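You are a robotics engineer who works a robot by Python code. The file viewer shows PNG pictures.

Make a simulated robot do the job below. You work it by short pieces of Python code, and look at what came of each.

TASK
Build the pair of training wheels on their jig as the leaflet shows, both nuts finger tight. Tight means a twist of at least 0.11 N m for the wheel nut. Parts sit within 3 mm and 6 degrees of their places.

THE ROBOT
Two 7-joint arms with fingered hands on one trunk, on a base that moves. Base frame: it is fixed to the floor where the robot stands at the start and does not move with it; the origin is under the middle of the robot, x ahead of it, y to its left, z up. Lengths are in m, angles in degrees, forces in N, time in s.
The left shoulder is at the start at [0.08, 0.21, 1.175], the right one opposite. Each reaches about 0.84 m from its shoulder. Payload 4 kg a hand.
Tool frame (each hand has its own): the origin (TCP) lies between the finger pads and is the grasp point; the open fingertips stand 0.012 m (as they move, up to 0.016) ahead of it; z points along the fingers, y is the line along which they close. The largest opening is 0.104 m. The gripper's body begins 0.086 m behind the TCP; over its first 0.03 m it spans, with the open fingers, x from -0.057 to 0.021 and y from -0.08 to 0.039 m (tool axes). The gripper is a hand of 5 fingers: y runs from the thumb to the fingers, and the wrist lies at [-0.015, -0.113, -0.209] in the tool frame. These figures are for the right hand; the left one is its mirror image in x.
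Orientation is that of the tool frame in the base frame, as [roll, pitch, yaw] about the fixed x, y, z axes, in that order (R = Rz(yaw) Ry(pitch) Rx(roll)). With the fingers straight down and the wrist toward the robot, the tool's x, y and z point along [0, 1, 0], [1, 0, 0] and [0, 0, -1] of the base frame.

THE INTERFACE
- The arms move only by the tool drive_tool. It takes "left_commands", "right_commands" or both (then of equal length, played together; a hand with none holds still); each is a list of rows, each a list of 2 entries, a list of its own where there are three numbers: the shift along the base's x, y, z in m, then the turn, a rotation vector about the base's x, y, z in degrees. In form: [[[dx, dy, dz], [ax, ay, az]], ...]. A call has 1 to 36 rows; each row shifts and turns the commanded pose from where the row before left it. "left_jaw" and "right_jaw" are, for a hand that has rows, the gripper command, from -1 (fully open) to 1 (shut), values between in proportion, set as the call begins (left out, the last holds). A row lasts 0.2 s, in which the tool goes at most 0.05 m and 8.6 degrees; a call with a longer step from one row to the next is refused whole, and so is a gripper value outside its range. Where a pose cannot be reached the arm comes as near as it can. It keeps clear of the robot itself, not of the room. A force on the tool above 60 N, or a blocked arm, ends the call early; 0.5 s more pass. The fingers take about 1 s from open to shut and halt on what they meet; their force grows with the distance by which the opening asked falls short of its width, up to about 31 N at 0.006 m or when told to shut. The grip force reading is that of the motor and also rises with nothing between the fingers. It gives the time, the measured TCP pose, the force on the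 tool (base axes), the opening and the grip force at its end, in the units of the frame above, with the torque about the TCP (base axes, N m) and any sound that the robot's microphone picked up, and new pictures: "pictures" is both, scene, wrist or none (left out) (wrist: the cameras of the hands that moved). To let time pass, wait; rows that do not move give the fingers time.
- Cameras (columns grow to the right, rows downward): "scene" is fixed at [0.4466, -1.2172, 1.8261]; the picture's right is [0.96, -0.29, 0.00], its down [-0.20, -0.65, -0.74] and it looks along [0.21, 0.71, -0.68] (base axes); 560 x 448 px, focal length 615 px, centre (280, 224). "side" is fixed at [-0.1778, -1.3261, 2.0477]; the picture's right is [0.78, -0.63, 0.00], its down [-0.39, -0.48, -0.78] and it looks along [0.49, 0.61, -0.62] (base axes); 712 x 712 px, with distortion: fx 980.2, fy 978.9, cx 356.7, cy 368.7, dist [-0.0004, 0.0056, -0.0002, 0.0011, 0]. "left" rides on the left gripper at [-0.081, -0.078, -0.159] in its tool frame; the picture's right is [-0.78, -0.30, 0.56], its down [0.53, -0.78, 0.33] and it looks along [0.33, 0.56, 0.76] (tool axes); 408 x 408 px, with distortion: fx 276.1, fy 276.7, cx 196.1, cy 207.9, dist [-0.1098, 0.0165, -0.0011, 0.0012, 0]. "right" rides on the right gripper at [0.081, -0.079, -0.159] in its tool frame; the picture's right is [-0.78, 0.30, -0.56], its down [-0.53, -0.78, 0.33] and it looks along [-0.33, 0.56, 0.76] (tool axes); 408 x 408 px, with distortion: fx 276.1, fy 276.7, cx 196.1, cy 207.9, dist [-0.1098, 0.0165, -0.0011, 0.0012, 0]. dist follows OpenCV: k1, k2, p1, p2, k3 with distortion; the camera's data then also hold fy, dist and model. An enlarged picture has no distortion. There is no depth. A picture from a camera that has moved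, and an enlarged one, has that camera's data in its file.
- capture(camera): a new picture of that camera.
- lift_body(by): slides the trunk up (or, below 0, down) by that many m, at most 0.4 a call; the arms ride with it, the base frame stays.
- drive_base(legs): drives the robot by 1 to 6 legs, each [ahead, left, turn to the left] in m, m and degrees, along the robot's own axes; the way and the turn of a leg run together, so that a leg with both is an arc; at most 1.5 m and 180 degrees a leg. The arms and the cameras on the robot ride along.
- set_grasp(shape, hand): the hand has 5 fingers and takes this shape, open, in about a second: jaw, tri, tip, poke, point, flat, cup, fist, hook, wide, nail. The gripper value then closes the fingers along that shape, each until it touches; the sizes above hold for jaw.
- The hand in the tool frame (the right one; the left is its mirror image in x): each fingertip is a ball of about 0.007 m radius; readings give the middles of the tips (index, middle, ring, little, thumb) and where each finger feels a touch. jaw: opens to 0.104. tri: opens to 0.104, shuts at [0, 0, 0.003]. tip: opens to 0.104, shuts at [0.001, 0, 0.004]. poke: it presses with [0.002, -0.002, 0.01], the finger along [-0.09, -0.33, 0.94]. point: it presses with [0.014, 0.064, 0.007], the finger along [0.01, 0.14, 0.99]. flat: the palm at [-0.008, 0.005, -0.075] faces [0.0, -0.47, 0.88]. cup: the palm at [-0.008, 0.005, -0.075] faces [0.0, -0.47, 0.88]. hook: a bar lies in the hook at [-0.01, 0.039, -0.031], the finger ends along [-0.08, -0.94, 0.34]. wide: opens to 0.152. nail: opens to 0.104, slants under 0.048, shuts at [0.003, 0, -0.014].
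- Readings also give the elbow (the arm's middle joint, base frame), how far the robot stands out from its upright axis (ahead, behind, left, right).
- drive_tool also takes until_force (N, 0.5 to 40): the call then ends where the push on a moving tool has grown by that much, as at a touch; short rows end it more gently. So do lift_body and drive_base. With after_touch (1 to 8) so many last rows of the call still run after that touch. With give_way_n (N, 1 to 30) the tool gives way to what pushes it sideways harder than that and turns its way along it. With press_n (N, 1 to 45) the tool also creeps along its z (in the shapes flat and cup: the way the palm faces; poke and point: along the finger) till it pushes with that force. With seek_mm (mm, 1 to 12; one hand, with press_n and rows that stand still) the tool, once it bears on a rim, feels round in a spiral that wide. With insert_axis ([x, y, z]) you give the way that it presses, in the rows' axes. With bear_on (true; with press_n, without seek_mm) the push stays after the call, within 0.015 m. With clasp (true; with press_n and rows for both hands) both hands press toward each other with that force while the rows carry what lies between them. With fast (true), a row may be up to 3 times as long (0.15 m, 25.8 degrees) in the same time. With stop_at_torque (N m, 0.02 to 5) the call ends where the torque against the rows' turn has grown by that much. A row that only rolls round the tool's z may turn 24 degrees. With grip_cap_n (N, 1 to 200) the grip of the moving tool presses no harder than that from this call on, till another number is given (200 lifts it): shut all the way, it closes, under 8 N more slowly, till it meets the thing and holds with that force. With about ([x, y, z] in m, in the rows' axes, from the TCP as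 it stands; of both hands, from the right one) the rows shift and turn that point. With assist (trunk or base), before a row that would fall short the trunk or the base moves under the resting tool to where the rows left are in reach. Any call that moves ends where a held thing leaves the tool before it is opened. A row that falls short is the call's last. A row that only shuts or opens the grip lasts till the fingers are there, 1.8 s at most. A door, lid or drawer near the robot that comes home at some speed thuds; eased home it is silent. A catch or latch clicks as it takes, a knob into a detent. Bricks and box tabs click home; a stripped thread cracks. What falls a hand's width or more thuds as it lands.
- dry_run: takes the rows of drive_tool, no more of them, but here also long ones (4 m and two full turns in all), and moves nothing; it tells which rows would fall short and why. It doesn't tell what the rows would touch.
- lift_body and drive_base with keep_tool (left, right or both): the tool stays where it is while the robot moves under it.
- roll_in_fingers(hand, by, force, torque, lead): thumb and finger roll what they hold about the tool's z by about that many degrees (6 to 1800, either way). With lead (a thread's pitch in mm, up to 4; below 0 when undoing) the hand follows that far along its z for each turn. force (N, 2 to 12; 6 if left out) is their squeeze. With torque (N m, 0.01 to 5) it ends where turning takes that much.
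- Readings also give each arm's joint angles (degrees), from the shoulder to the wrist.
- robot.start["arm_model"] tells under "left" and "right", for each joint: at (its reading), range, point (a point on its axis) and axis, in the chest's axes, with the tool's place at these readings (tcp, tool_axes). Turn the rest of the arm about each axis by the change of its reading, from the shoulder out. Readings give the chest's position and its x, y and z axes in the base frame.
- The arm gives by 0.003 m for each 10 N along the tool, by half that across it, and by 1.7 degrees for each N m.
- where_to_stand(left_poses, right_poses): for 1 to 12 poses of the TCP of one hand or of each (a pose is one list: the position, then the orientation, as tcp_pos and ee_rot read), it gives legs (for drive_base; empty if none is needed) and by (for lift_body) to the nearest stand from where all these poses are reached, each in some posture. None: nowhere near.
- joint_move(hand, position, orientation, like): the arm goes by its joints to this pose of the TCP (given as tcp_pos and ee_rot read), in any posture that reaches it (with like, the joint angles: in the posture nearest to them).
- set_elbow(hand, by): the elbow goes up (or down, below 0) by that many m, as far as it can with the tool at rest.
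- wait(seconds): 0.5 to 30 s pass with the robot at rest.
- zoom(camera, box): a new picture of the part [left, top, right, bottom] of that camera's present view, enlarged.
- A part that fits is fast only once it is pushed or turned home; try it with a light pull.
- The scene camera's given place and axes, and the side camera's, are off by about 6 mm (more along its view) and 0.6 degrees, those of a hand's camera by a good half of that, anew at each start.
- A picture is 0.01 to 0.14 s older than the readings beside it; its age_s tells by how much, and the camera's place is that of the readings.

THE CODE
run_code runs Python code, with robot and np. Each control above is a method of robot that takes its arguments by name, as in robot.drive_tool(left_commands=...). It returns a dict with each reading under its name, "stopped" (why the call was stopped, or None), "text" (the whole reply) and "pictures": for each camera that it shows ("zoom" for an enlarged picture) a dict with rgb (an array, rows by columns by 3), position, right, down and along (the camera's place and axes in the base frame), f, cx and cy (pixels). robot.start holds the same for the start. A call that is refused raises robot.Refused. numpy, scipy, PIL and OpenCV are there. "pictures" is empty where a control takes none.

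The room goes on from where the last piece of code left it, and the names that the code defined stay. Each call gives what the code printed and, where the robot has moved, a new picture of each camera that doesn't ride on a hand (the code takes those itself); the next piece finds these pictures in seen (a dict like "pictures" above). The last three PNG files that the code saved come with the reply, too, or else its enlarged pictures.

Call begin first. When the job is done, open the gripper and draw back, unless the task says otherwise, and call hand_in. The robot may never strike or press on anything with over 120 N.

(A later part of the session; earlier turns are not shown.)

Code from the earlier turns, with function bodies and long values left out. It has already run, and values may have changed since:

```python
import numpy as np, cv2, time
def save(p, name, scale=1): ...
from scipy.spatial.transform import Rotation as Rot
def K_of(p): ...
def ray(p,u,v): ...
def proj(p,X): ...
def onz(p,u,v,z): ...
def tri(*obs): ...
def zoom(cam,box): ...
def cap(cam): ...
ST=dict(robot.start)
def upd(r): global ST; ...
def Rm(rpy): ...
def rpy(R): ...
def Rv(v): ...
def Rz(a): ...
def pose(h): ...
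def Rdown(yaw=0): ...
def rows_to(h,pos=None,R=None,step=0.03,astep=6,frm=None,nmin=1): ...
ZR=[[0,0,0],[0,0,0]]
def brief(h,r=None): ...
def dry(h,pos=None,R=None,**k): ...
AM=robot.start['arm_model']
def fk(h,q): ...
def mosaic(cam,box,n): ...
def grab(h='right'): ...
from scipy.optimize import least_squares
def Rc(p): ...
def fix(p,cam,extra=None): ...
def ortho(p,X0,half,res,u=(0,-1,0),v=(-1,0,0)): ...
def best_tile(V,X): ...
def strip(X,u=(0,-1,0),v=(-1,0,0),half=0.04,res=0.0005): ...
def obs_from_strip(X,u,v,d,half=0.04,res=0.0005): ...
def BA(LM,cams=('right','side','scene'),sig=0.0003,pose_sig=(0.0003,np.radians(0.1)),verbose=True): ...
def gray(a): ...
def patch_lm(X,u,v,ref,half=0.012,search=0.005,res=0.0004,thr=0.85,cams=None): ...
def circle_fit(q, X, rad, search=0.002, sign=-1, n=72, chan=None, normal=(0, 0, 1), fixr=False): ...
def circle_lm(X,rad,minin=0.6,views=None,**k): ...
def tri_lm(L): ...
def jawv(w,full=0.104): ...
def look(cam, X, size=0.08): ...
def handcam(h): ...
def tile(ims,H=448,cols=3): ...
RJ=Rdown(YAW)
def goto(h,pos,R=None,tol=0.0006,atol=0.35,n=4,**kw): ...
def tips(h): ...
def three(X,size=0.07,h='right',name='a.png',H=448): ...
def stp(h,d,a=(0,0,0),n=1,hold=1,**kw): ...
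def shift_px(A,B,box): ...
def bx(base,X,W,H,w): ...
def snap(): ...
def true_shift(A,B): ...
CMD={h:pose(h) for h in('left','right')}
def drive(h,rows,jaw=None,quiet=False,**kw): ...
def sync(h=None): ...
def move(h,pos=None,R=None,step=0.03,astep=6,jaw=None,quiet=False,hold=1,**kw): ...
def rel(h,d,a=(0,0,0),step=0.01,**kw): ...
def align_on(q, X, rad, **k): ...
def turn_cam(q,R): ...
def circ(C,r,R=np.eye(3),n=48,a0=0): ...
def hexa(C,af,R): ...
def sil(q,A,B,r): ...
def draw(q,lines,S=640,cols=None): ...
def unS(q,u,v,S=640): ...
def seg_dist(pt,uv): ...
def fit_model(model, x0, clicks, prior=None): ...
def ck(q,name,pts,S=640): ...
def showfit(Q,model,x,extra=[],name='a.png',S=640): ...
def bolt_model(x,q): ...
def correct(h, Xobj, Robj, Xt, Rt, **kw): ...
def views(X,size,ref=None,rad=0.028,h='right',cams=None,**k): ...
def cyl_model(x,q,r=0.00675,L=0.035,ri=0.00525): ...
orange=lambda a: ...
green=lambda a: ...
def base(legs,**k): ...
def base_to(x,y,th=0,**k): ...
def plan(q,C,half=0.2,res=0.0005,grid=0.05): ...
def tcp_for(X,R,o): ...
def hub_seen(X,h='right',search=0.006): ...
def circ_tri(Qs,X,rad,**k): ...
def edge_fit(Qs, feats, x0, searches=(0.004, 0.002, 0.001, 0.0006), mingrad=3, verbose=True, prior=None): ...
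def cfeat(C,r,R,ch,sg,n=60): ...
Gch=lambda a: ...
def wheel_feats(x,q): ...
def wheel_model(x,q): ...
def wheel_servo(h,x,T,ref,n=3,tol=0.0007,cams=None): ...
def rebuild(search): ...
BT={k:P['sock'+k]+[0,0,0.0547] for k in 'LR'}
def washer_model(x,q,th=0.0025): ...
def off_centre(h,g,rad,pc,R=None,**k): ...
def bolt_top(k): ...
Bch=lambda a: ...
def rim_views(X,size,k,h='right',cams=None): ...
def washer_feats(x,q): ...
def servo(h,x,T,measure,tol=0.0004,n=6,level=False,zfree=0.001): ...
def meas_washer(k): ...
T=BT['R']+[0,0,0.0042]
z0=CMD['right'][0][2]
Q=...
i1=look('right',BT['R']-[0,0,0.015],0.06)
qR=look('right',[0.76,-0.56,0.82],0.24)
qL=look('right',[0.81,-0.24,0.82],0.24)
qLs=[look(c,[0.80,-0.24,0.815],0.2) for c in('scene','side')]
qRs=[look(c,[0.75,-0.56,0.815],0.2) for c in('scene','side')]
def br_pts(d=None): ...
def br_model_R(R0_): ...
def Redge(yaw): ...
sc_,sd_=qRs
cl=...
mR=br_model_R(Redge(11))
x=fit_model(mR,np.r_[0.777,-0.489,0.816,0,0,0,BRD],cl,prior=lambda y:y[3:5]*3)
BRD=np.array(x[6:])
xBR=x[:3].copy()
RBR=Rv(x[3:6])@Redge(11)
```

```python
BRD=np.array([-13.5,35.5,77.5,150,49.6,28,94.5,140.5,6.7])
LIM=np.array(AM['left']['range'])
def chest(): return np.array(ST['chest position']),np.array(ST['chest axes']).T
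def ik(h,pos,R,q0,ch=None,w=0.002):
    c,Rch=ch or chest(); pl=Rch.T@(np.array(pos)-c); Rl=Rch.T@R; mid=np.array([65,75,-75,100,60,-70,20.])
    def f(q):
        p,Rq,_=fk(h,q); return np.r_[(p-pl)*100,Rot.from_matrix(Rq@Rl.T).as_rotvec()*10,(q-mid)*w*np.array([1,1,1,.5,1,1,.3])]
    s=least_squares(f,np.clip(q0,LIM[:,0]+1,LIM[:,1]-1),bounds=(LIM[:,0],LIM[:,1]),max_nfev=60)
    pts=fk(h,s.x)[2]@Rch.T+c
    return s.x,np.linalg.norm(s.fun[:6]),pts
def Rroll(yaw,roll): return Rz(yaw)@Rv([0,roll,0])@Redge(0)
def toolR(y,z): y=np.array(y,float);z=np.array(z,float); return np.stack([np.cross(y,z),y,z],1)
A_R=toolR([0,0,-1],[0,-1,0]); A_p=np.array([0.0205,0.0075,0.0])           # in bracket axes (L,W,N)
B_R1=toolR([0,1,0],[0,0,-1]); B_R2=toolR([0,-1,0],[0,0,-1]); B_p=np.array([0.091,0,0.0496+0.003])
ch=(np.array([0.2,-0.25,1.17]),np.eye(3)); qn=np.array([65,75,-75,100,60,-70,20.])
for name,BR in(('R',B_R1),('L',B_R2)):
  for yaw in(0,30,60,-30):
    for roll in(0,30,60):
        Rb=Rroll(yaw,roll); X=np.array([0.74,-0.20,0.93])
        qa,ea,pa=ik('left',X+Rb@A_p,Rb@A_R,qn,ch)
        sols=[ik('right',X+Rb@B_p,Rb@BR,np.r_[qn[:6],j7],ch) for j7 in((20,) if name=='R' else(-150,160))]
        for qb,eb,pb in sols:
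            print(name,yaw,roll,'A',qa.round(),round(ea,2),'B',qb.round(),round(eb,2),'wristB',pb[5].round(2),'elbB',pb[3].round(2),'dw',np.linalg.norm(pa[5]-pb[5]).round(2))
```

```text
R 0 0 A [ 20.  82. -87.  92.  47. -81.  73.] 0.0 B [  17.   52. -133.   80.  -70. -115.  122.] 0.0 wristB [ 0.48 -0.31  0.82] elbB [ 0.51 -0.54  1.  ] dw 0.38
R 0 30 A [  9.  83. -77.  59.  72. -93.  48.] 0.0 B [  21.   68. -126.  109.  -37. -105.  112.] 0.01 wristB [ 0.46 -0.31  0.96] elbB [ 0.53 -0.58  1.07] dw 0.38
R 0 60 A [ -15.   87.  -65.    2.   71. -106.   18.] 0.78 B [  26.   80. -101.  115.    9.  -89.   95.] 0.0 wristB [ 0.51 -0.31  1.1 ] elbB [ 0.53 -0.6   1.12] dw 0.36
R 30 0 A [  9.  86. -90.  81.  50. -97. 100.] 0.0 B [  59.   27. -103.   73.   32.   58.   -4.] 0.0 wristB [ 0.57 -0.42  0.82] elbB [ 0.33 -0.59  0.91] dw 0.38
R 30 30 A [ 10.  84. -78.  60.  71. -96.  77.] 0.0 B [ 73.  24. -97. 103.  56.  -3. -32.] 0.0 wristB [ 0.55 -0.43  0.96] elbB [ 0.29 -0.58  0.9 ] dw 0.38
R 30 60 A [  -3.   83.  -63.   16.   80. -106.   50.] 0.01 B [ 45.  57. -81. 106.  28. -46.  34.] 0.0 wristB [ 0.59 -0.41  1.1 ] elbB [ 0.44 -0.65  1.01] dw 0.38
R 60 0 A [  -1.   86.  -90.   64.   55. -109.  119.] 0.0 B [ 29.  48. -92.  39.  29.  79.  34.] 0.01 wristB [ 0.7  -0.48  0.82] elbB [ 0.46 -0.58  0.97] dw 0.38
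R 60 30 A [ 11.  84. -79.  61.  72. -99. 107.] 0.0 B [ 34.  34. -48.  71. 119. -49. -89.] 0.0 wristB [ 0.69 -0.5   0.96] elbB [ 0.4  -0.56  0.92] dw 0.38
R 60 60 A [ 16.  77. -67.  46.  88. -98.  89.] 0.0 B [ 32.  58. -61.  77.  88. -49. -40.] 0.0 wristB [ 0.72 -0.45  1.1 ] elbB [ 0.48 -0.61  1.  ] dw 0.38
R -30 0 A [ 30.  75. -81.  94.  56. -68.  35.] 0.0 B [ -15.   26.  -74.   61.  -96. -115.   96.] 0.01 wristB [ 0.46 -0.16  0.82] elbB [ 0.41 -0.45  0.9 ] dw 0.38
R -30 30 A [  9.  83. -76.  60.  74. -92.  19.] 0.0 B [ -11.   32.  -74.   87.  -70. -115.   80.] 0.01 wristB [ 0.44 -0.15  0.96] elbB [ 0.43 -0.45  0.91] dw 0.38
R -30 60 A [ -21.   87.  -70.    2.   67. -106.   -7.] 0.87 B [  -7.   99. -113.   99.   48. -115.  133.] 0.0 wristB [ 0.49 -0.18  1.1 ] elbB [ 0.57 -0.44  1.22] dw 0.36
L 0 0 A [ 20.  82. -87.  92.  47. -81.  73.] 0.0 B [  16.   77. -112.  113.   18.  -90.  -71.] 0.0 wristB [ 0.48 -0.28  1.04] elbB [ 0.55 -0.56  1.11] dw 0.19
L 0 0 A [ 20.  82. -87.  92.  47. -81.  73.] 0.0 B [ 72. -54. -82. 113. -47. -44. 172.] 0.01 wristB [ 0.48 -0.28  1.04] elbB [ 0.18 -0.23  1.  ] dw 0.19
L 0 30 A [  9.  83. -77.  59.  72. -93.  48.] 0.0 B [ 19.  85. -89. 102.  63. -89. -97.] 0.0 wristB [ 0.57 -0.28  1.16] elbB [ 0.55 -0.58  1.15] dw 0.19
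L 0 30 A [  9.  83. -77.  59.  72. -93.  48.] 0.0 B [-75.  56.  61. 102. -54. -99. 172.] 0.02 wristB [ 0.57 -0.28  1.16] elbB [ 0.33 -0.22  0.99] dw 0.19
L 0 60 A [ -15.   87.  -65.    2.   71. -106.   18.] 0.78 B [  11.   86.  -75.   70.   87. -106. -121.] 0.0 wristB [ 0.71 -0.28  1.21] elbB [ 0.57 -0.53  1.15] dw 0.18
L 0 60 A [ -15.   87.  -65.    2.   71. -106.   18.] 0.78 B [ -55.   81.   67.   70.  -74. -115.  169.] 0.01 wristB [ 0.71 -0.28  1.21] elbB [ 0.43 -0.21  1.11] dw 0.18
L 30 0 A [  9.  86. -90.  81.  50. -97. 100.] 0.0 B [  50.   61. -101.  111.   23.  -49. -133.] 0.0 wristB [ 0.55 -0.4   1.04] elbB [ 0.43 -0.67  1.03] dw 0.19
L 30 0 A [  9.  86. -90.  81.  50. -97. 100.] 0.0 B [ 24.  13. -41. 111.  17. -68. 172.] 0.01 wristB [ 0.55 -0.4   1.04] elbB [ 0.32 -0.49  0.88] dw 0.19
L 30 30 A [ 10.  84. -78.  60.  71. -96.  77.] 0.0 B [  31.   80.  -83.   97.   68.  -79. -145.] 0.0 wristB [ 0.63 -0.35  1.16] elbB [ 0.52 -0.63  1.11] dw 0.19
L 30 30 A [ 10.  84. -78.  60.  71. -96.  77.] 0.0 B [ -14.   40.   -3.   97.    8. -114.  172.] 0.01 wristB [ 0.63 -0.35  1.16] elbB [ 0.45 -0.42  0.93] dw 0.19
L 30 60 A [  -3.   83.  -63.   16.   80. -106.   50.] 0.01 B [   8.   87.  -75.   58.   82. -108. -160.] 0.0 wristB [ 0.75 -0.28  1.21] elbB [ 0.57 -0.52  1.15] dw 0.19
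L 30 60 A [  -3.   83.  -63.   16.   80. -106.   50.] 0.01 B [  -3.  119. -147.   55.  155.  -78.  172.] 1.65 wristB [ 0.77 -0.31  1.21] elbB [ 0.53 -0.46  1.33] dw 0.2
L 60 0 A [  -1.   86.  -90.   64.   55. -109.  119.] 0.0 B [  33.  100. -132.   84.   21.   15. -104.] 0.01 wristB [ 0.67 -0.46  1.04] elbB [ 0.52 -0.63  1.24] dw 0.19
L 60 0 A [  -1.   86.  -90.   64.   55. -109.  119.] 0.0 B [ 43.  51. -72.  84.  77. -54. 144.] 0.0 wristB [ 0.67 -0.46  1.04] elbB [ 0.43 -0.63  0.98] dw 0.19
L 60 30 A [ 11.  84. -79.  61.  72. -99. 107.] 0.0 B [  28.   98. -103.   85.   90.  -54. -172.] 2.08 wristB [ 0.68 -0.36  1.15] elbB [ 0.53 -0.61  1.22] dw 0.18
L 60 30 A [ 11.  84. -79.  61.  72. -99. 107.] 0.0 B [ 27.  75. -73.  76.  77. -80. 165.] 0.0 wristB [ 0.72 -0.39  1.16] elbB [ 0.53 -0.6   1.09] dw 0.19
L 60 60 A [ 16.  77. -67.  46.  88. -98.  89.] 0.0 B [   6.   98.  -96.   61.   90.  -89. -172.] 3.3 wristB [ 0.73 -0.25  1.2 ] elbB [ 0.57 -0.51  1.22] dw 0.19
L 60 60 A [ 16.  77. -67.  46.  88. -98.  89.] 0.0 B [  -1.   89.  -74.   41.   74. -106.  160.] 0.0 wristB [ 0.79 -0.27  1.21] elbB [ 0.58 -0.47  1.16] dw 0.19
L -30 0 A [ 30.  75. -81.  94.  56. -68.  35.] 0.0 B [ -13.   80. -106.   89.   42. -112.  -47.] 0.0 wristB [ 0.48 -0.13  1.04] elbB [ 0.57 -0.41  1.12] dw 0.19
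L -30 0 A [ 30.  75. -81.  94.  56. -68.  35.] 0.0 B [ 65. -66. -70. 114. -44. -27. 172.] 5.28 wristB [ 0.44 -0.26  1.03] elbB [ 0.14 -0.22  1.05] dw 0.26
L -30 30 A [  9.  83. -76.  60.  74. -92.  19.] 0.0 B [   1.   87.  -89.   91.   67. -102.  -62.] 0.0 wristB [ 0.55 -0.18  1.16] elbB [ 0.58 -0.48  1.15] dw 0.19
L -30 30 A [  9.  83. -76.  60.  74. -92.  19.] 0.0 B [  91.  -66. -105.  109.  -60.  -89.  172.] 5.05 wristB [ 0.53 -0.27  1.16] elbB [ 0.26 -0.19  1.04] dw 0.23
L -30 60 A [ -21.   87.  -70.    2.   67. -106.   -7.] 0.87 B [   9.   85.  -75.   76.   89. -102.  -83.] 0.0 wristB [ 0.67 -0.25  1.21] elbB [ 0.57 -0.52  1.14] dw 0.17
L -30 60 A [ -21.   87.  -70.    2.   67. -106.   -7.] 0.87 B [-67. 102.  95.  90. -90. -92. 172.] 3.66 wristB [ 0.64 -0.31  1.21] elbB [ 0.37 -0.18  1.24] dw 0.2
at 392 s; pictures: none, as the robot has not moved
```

```python
move('right',[0.62,-0.52,1.08],Rdown(0))
upd(robot.set_grasp(shape='tri',hand='left')); sync()
drive('left',[ZR]*4,jaw=jawv(0.022),quiet=True)
base_to(0.25,-0.52)
RA=RBR@A_R; tA=xBR+RBR@A_p; print(tA,rpy(RA))
dry('left',tA+[0,0,0.15],RA)
move('left',tA+[0,0,0.15],RA); print(ST['left_joint angles'])
move('left',tA+[0,0,0.04],RA,step=0.015,hold=2)
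Q=[look(c,xBR+RBR@np.array([0.03,0,0.01]),0.12) for c in('left','scene','side')]
showfit(Q,br_model_R(RBR),np.r_[xBR,0,0,0])
```

```text
[right] t=394.2 pos=[ 0.621  -0.5191  1.0798] rot=[179.9, 0.1, 89.9] F=[0.3, -0.4, 0.8] M=[0.02, -0.04, -0.02] open=0.034 grip=0.1 stopped=None
base [0.2483, -0.5256, 0.1] [0.499, 0.27, 0.573, 0.556] None
[ 0.7802 -0.5078  0.8233] [179.9979   0.0694 102.0757]
every row is in reach
left fingertips at the last pose, as now bent (base frame): [[0.8, -0.512, 0.969], [0.796, -0.494, 0.969], [0.768, -0.483, 1.028], [0.764, -0.473, 1.035], [0.763, -0.51, 0.97]]
[left] t=402.8 pos=[ 0.7779 -0.5042  0.9727] rot=[-179.9, 0.0, 101.9] F=[1.1, 0.1, -0.5] M=[-0.01, 0.0, -0.01] open=0.0232 grip=0.1 stopped=None
[14.8, 96.4, -92.9, 91.3, 59.3, -86.5, 90.2]
[left] t=404.8 pos=[ 0.7819 -0.5106  0.8643] rot=[179.8, 0.0, 102.3] F=[0.2, 0.5, 0.1] M=[-0.01, 0.02, 0.03] open=0.0232 grip=0.1 stopped=None
at 405 s; pictures: scene, side, a.png
```

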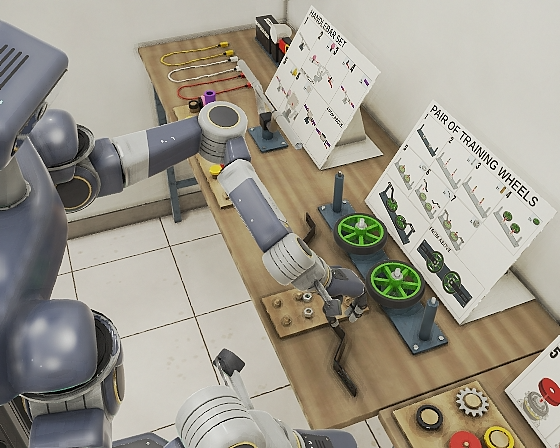

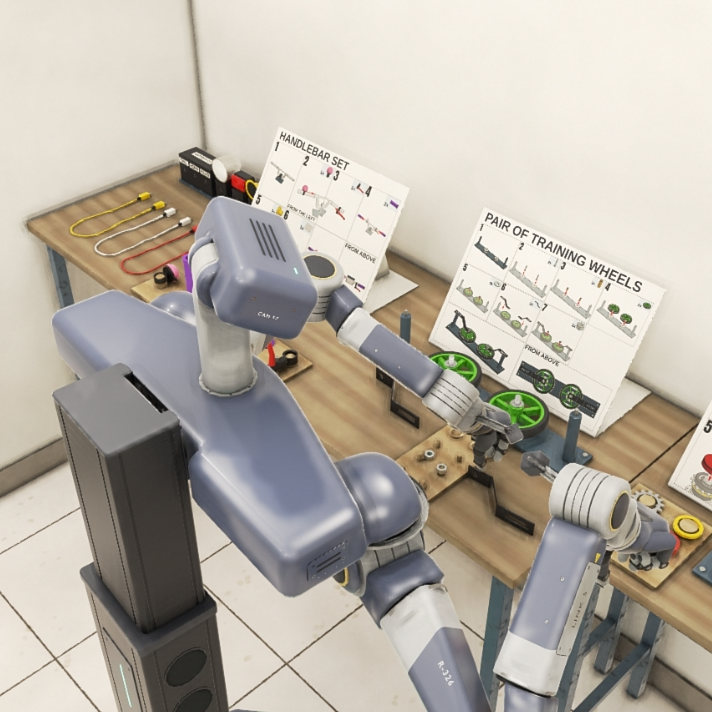

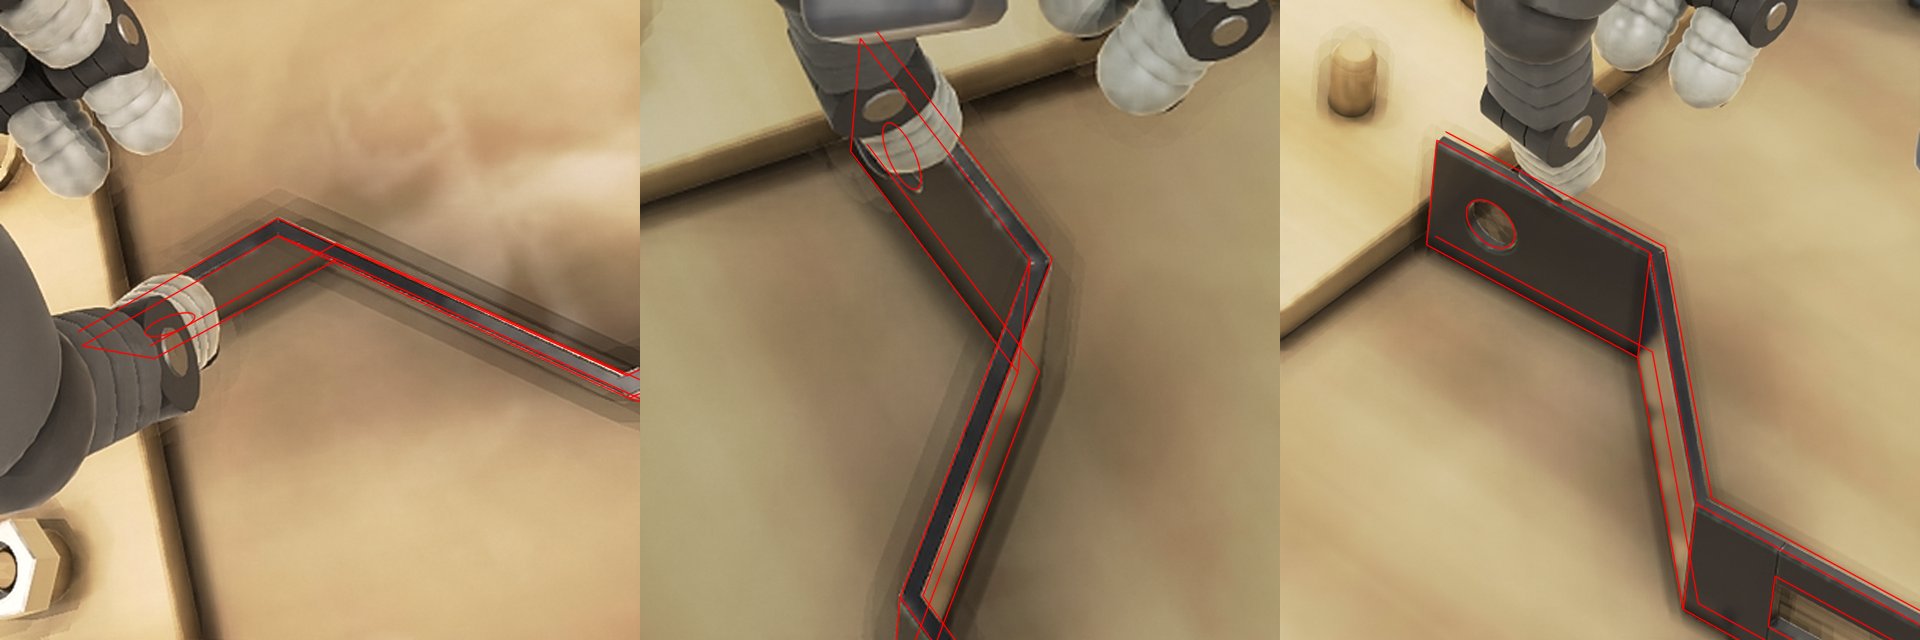

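```python
sync('left')
A_p=np.array([0.0205,0.006,-0.0015]); tA=xBR+RBR@A_p
move('left',tA+[0,0,0.022],RA,step=0.008,hold=2)
move('left',tA,RA,step=0.005,hold=2)
r=drive('left',[ZR]*8,jaw=1,grip_cap_n=22); print(ST['left_fingertips'],ST.get('left_touch'))
r=drive('left',[ZR]*3)
Q1=[look(c,xBR+RBR@np.array([0.04,0,0.02]),0.14) for c in('left','scene','side')]
showfit(Q1,br_model_R(RBR),np.r_[xBR,0,0,0],name='b.png',S=500)
rel('left',[0,-0.002,0.012],step=0.003)
r=upd(robot.wait(seconds=1)); print(r['left_mean force'],r['left_moment'],r['left_finger_force'],r['left_opening'])
Q=[look(c,xBR+RBR@np.array([0.065,0.01,0.025]),0.2) for c in('left','scene','side')]
showfit(Q,br_model_R(RBR),np.r_[xBR+[0,-0.002,0.012],0,0,0])
```

```text
[left] t=405.9 pos=[ 0.7813 -0.5071  0.8423] rot=[-179.8, 0.2, 101.8] F=[-1.1, 0.2, 0.5] M=[0.0, -0.03, -0.01] open=0.0232 grip=0.1 stopped=None
[left] t=407.4 pos=[ 0.7819 -0.5083  0.8221] rot=[-179.8, 0.3, 101.8] F=[-0.2, 1.1, -0.2] M=[0.02, 0.04, 0.01] open=0.0232 grip=0.2 stopped=None
[left] t=410.0 pos=[ 0.7818 -0.508   0.8217] rot=[-180.0, 0.2, 101.6] F=[-0.8, 0.3, 0.4] M=[0.02, -0.05, -0.02] open=0.0 grip=22.1 stopped=None
[[-0.0076, 0.005, 0.0043], [0.0071, 0.0054, 0.0029], [0.0247, -0.0056, -0.0648], [0.0369, -0.0066, -0.0696], [-0.001, -0.0072, 0.0023]] [[-0.0071, 0.0021, 0.0041], [0.0064, 0.0002, 0.0034], None, None, [-0.0011, -0.0022, 0.0023]]
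[left] t=410.7 pos=[ 0.7818 -0.508   0.8216] rot=[-180.0, 0.2, 101.6] F=[0.2, -1.3, 1.3] M=[0.02, -0.03, -0.01] open=0.0 grip=22.0 stopped=None
[left] t=412.1 pos=[ 0.7822 -0.5102  0.8328] rot=[-180.0, 0.2, 101.6] F=[0.6, -0.8, -1.8] M=[0.06, 0.01, 0.0] open=0.0 grip=21.5 stopped=None
[-0.16, -0.18, -0.98] [0.04, -0.04, 0.01] 22.0 0.0
at 413 s; pictures: scene, side, b.png, a.png
```

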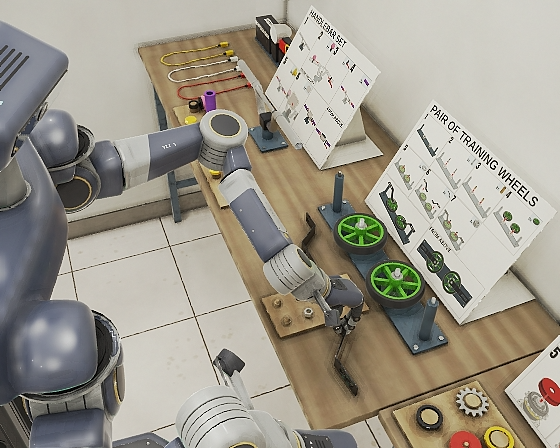

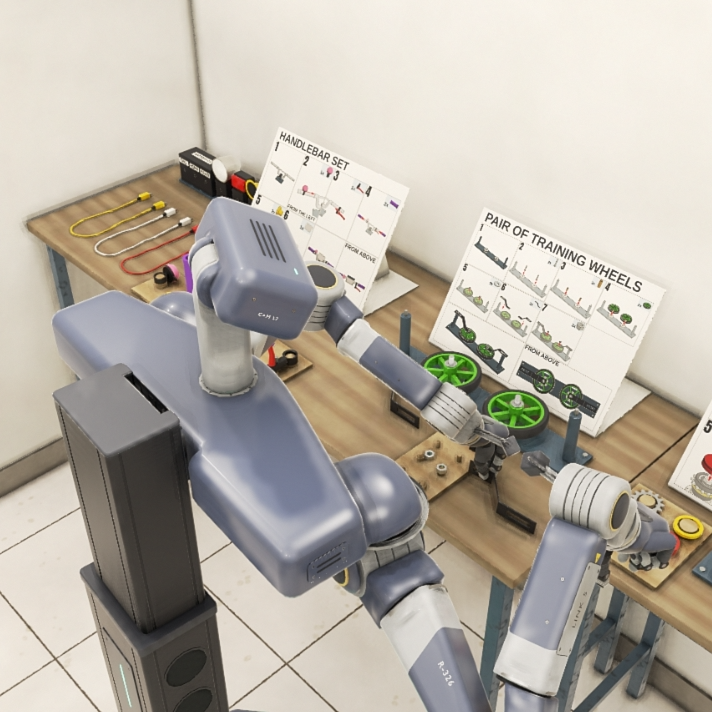

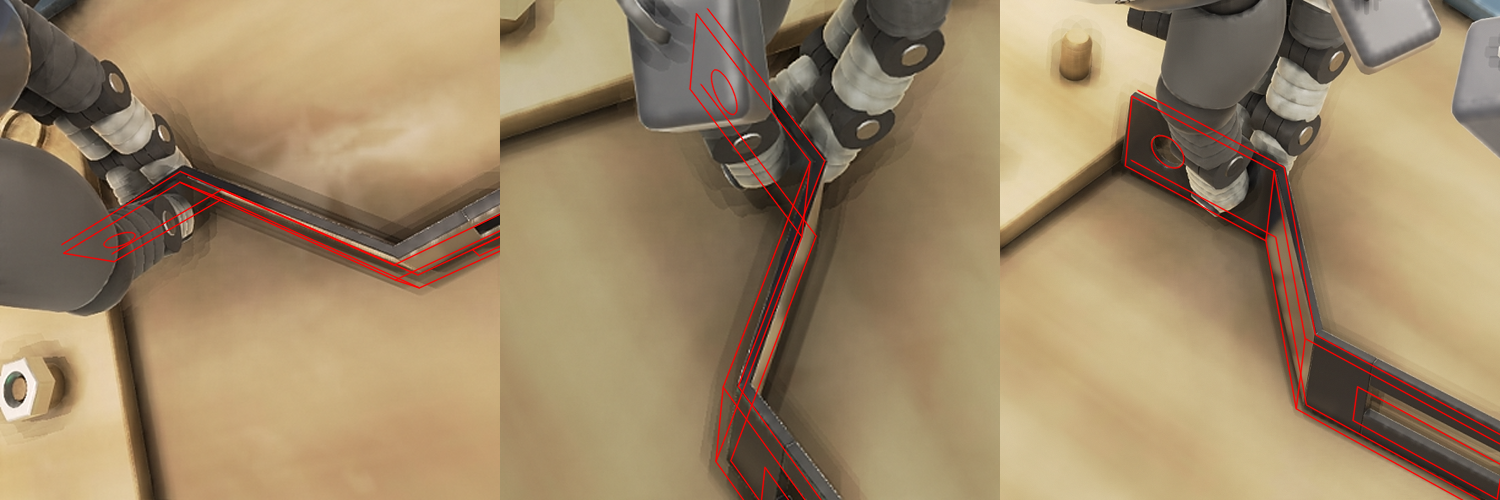

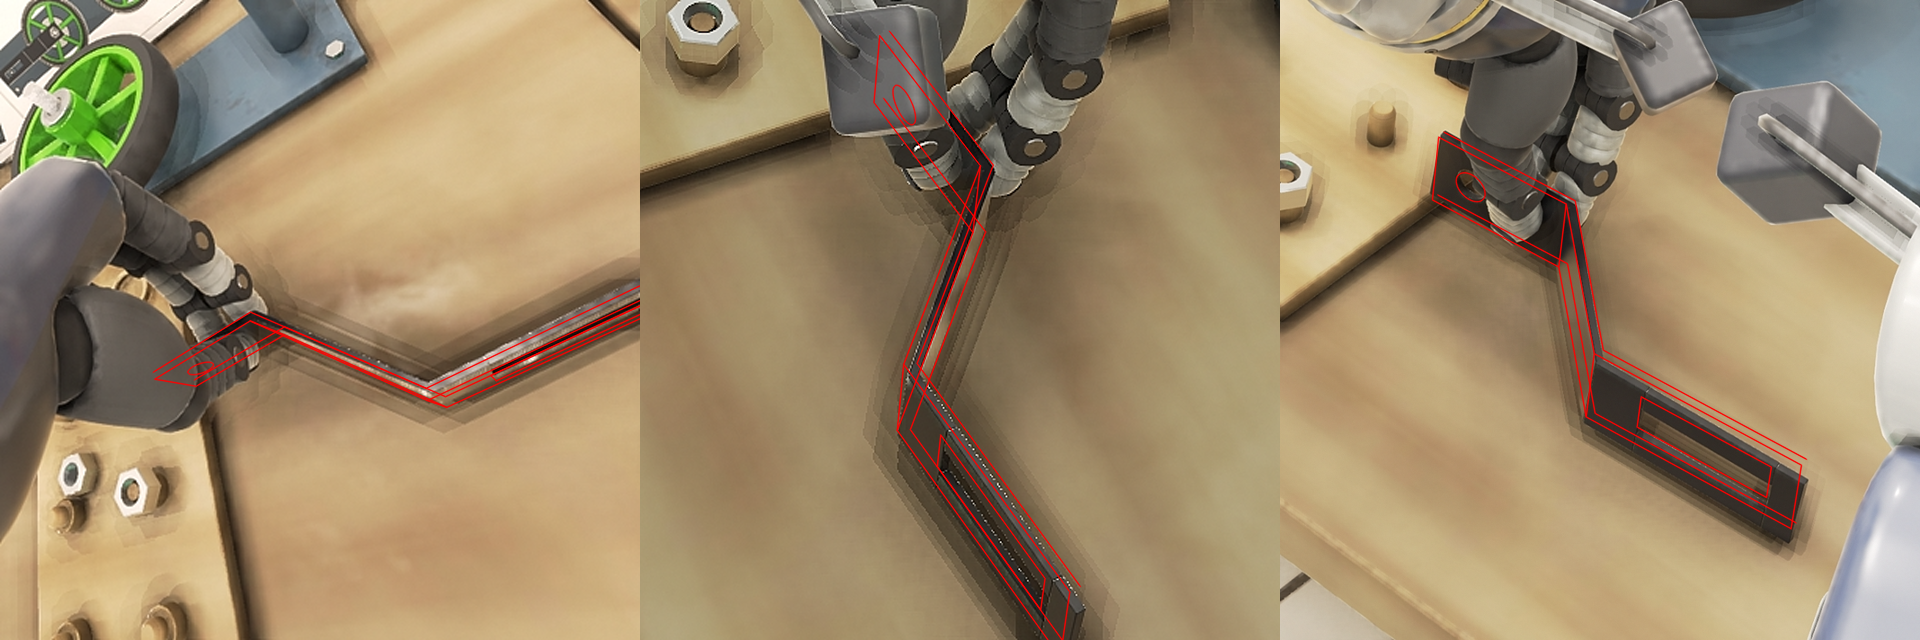

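```python
bxx=[170,130,408,368]
c0=zoom('left',bxx)
rel('left',[0,0,0.03],step=0.006)
c1=zoom('left',bxx)
upd(robot.wait(seconds=4))
c2=zoom('left',bxx)
save(tile([c0,c1,c2],600),'a.png'); print(ST['left_fingertips'],ST.get('left_touch'))
```

```text
[left] t=414.8 pos=[ 0.7825 -0.5091  0.8617] rot=[-180.0, 0.2, 101.6] F=[-0.3, 0.0, -0.9] M=[0.04, -0.04, 0.0] open=0.0 grip=22.0 stopped=None
[[-0.0077, 0.0041, 0.0041], [0.0092, 0.0038, 0.0039], [0.0244, -0.0046, -0.0658], [0.0368, -0.0063, -0.0708], [-0.0006, -0.0073, 0.0029]] [[-0.0086, 0.001, 0.0042], [0.0086, -0.0004, 0.0038], None, None, [0.0008, -0.0018, 0.0031]]
at 419 s; pictures: scene, side, a.png
```

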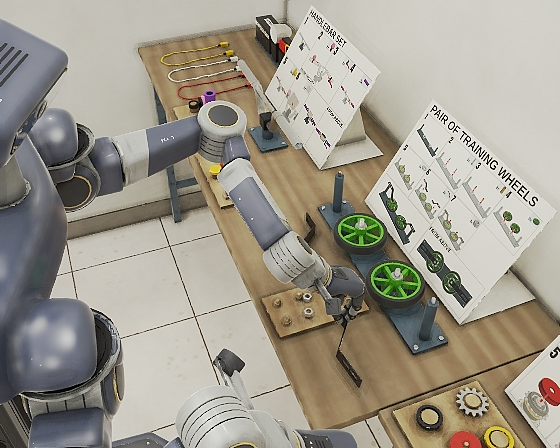

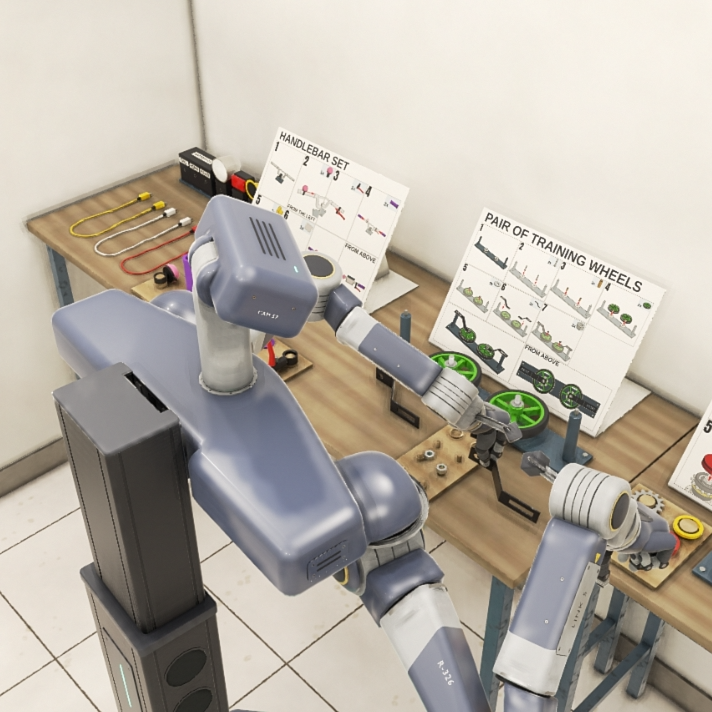

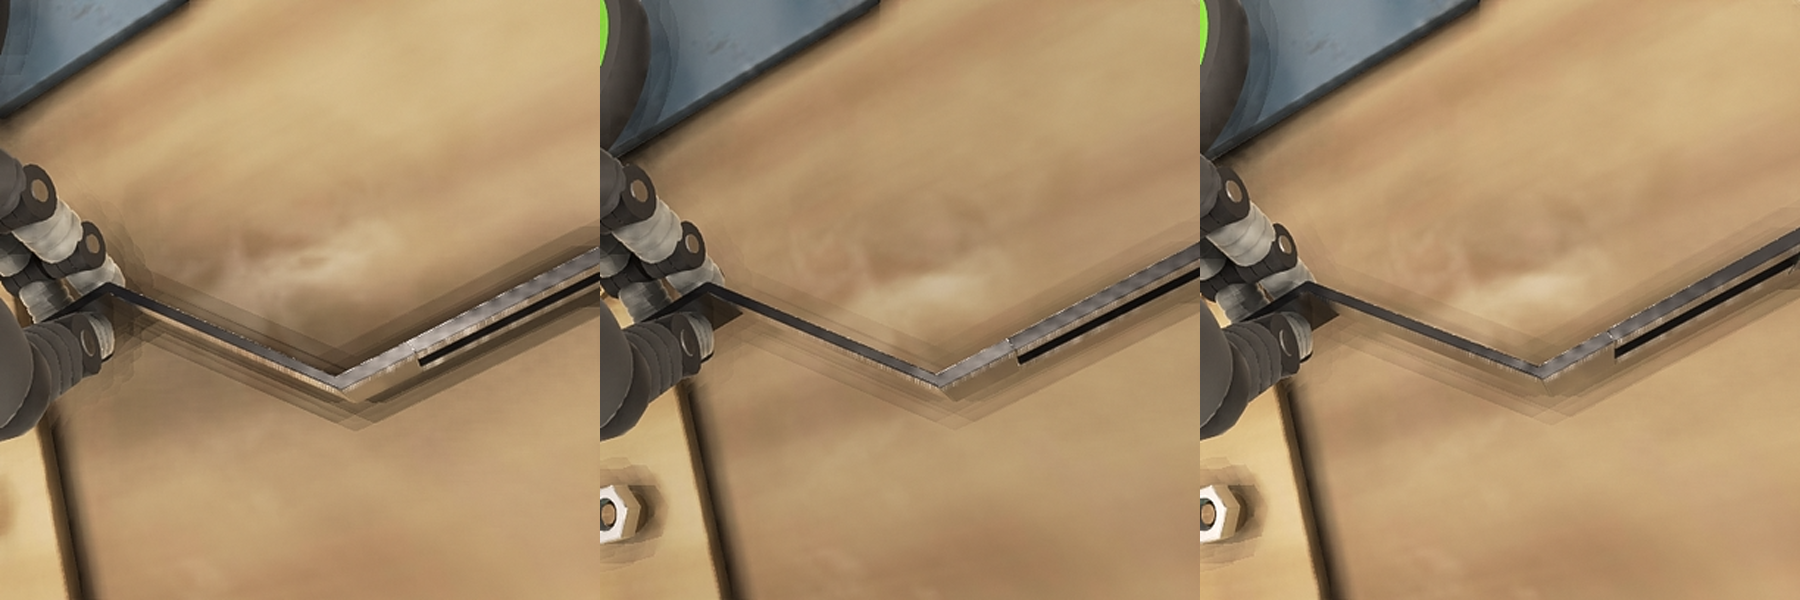

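```python
Rh=Rroll(25,48); Xh=np.array([0.75,-0.46,0.95])
rel('left',[0,0,0.06],step=0.015)
dry('left',Xh+Rh@A_p,Rh@A_R)
move('left',Xh+Rh@A_p,Rh@A_R,step=0.015,astep=4); print(ST['left_joint angles'])
base_to(0.25,-0.25)
pA,RA=pose('left'); Rb=RA@A_R.T; Xb=pA-Rb@A_p; print(Xb)
ctr=Xb+Rb@np.array([0.07,0,0.025])
Q=[look(c,ctr,0.2) for c in('left','scene','side')]
showfit(Q,br_model_R(Rb),np.r_[Xb,0,0,0])
```

```text
[left] t=420.5 pos=[ 0.7819 -0.509   0.9231] rot=[-179.9, 0.2, 101.7] F=[-0.6, -0.2, -1.2] M=[0.0, -0.01, 0.02] open=0.0 grip=21.8 stopped=None
every row is in reach
left fingertips at the last pose, as now bent (base frame): [[0.768, -0.483, 0.946], [0.76, -0.468, 0.947], [0.795, -0.434, 1.0], [0.792, -0.422, 1.005], [0.758, -0.479, 0.956]]
[left] t=423.4 pos=[ 0.7646 -0.4749  0.9538] rot=[-132.0, 0.0, 114.9] F=[0.6, -0.2, -0.8] M=[0.09, -0.05, 0.01] open=0.0 grip=21.7 stopped=None
[14.5, 84.3, -80.0, 55.5, 89.7, -99.4, 66.3]
base [0.2512, -0.2538, -0.1] [0.637, 0.27, 0.374, 0.553] None
[ 0.753  -0.1889  0.9511]
at 426 s; pictures: scene, side, a.png
```

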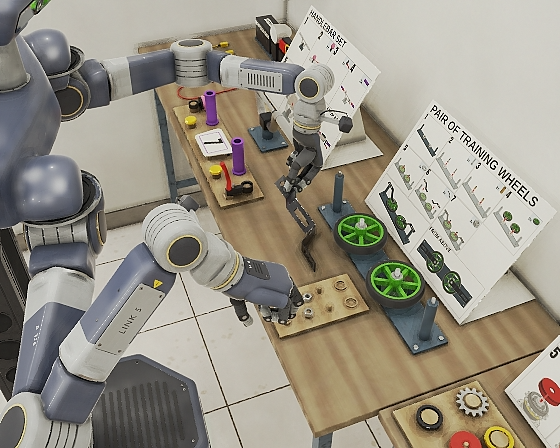

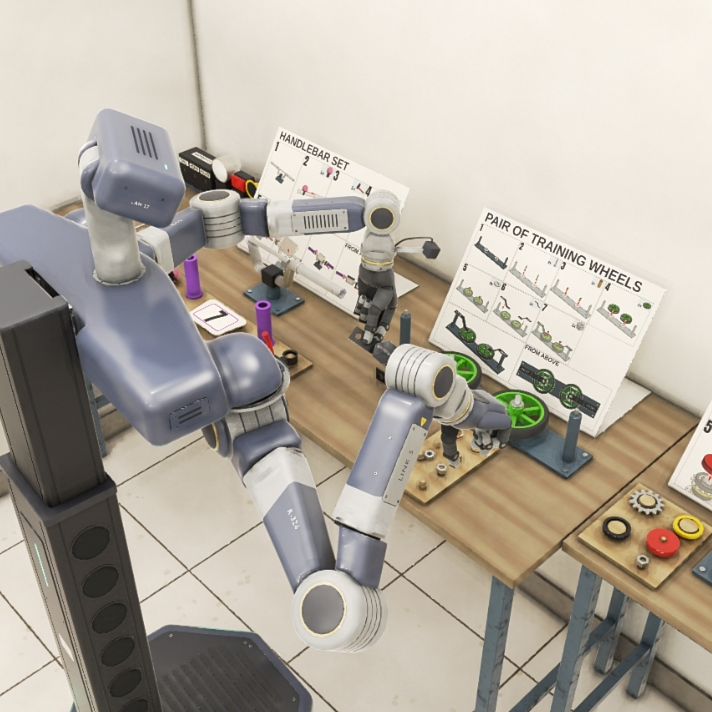

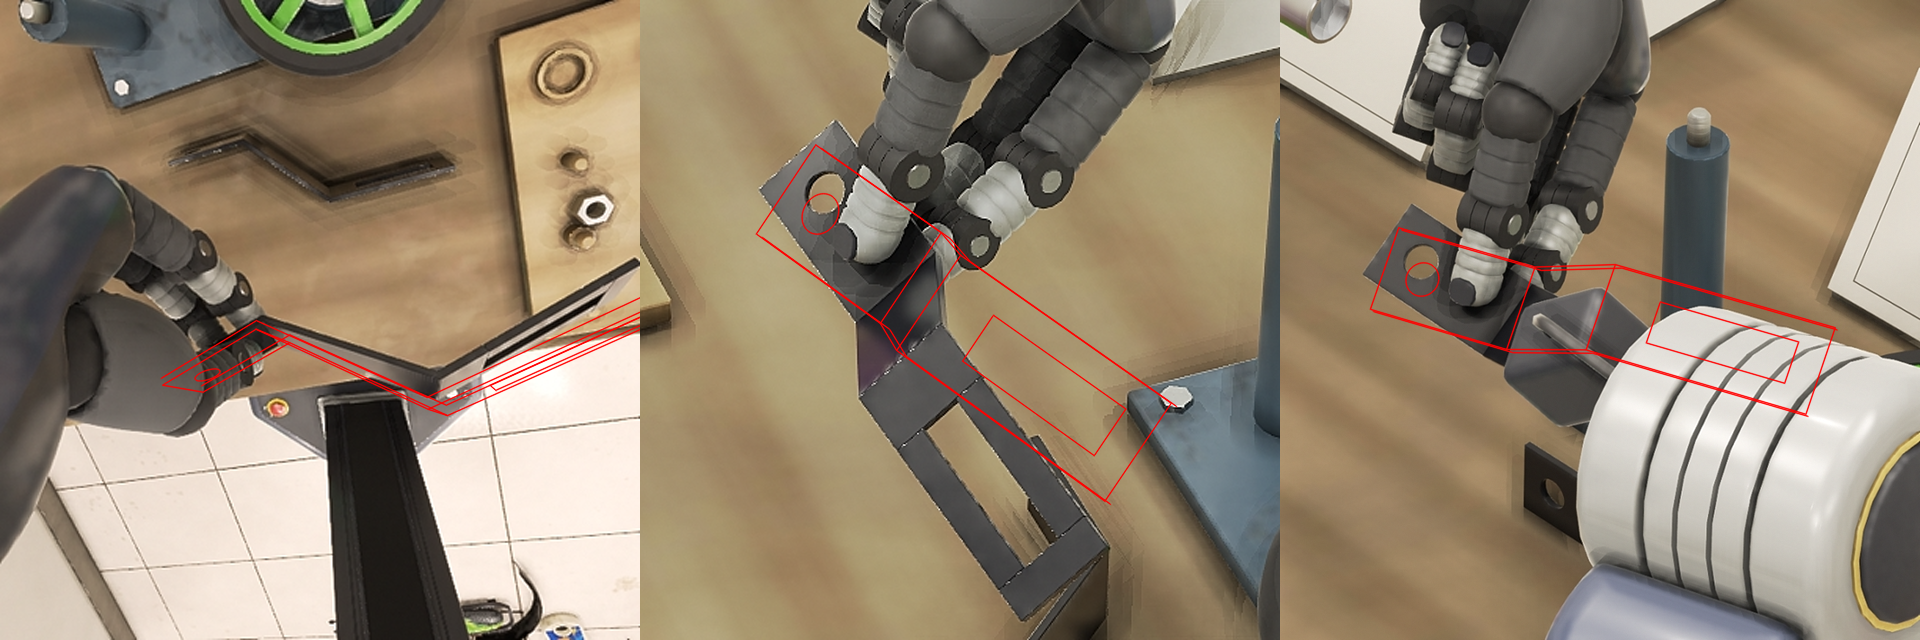

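```python
cl=ck(Q[1],'t+*',[(195,120),(299,325),(467,547)])+ck(Q[1],'t-*',[(120,189),(216,320),(221,398),(387,621)])+ck(Q[1],'hc*',[(185,191)])+ck(Q[1],'slot*',[(281,427),(321,390),(423,536),(383,572)])
cl+=ck(Q[2],'t+*',[(131,204)])+ck(Q[2],'t-*',[(84,273),(201,354)])+ck(Q[2],'hc*',[(141,263)])
cl+=ck(Q[0],'t+*',[(260,321),(437,378)])
Rg=Rv(Rb[:,2]*-20)@Rb; Xg=Xb+Rb@np.array([0.0205,0.002,0])-Rg@np.array([0.0205,0.002,0])
x=fit_model(br_model_R(Rg),np.r_[Xg,0,0,0],cl); Xb1=x[:3].copy(); Rb1=Rv(x[3:6])@Rg; tb1=ST['t']
print(Xb1,'turn in A grip',Rot.from_matrix(Rb.T@Rb1).as_rotvec(degrees=True),'pinch at',Rb1.T@(pA+RA@np.array([0,-0.0015,0.0035])-Xb1)*1000)
showfit(Q,br_model_R(Rg),x,name='b.png',S=500)
def crept(X,R,deg):
    pv=np.array([0.0205,0.002,0]); R2=R@Rz(-deg); return X+R@pv-R2@pv,R2
B_p=np.array([0.088,0,0.0496+0.003])
X2,R2=crept(Xb1,Rb1,4)
tB=X2+R2@(B_p+[0.01,0,0.05]); RB=R2@B_R1
print(tB,rpy(RB)); print(ik('right',X2+R2@B_p,RB,ST['right_joint angles'])[0].round(),ik('right',X2+R2@B_p,RB,ST['right_joint angles'])[2])
rows=rows_to('right',tB,RB,0.045,8)+rows_to('right',X2+R2@B_p,RB,0.045,8,frm=(tB,RB))
print(robot.dry_run(right_commands=rows)['text'])
```

```text
rms mm 0.943 max 4.07
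[ 0.7554 -0.1849  0.9552] turn in A grip [ -1.3526   5.4307 -16.4668] pinch at [22.9417  3.5604  1.7809]
[ 0.7206 -0.3137  1.0032] [141.4623 -17.5066 102.9722]
[  51.   54. -106.  120.  -19.  -58.   92.] [[ 0.3298 -0.4626  1.253 ]
 [ 0.3297 -0.4626  1.183 ]
 [ 0.3754 -0.5188  1.1296]
 [ 0.4691 -0.6646  1.0094]
 [ 0.4822 -0.5701  1.0318]
 [ 0.5423 -0.3764  1.053 ]
 [ 0.6071 -0.356   1.0364]]
every row is in reach
right fingertips at the last pose, as now bent (base frame): [[0.764, -0.275, 0.983], [0.768, -0.291, 0.977], [0.713, -0.328, 0.999], [0.712, -0.34, 0.999], [0.727, -0.283, 0.952]]
at 426 s; pictures: scene, side, b.png
```

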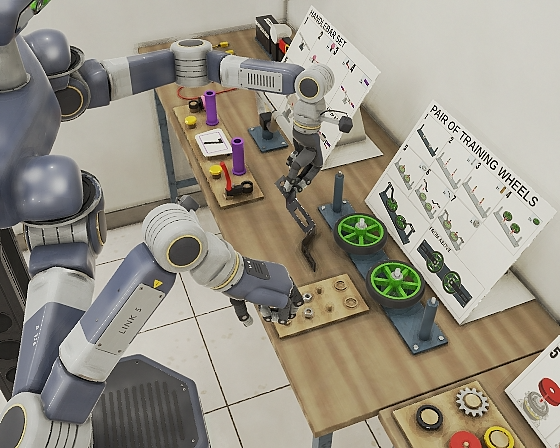

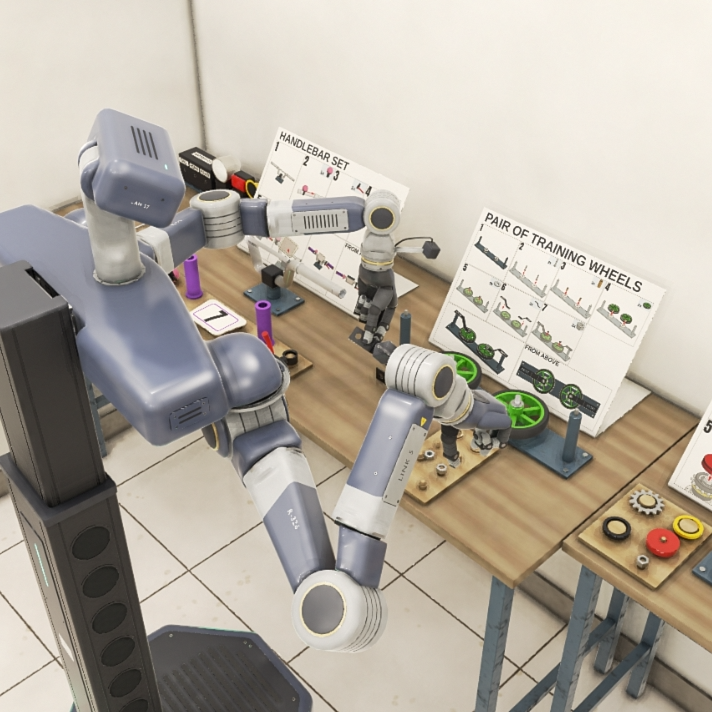

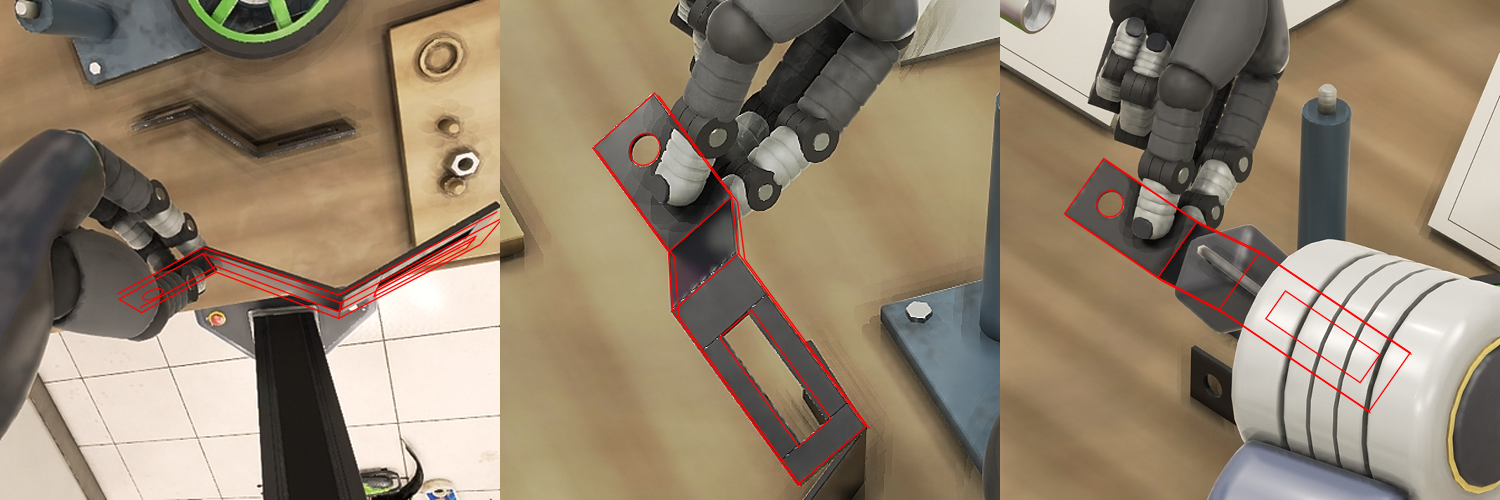

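```python
move('right',tB,RB,step=0.04,astep=8,jaw=jawv(0.056),hold=1); print(ST['right_joint angles'],ST['t'])
ctr=X2+R2@np.array([0.07,0,0.03])
Q=[look(c,ctr,0.2) for c in('right','left','scene')]
showfit(Q,br_model_R(R2),np.r_[X2,0,0,0])
```

```text
[right] t=428.4 pos=[ 0.7189 -0.3126  1.0033] rot=[141.6, -17.5, 102.6] F=[-0.5, 0.0, 0.0] M=[0.04, 0.02, 0.0] open=0.054 grip=0.2 stopped=None
[63.4, 31.0, -96.5, 131.0, -8.2, -57.9, 56.5] 428.4
at 428 s; pictures: scene, side, a.png
```

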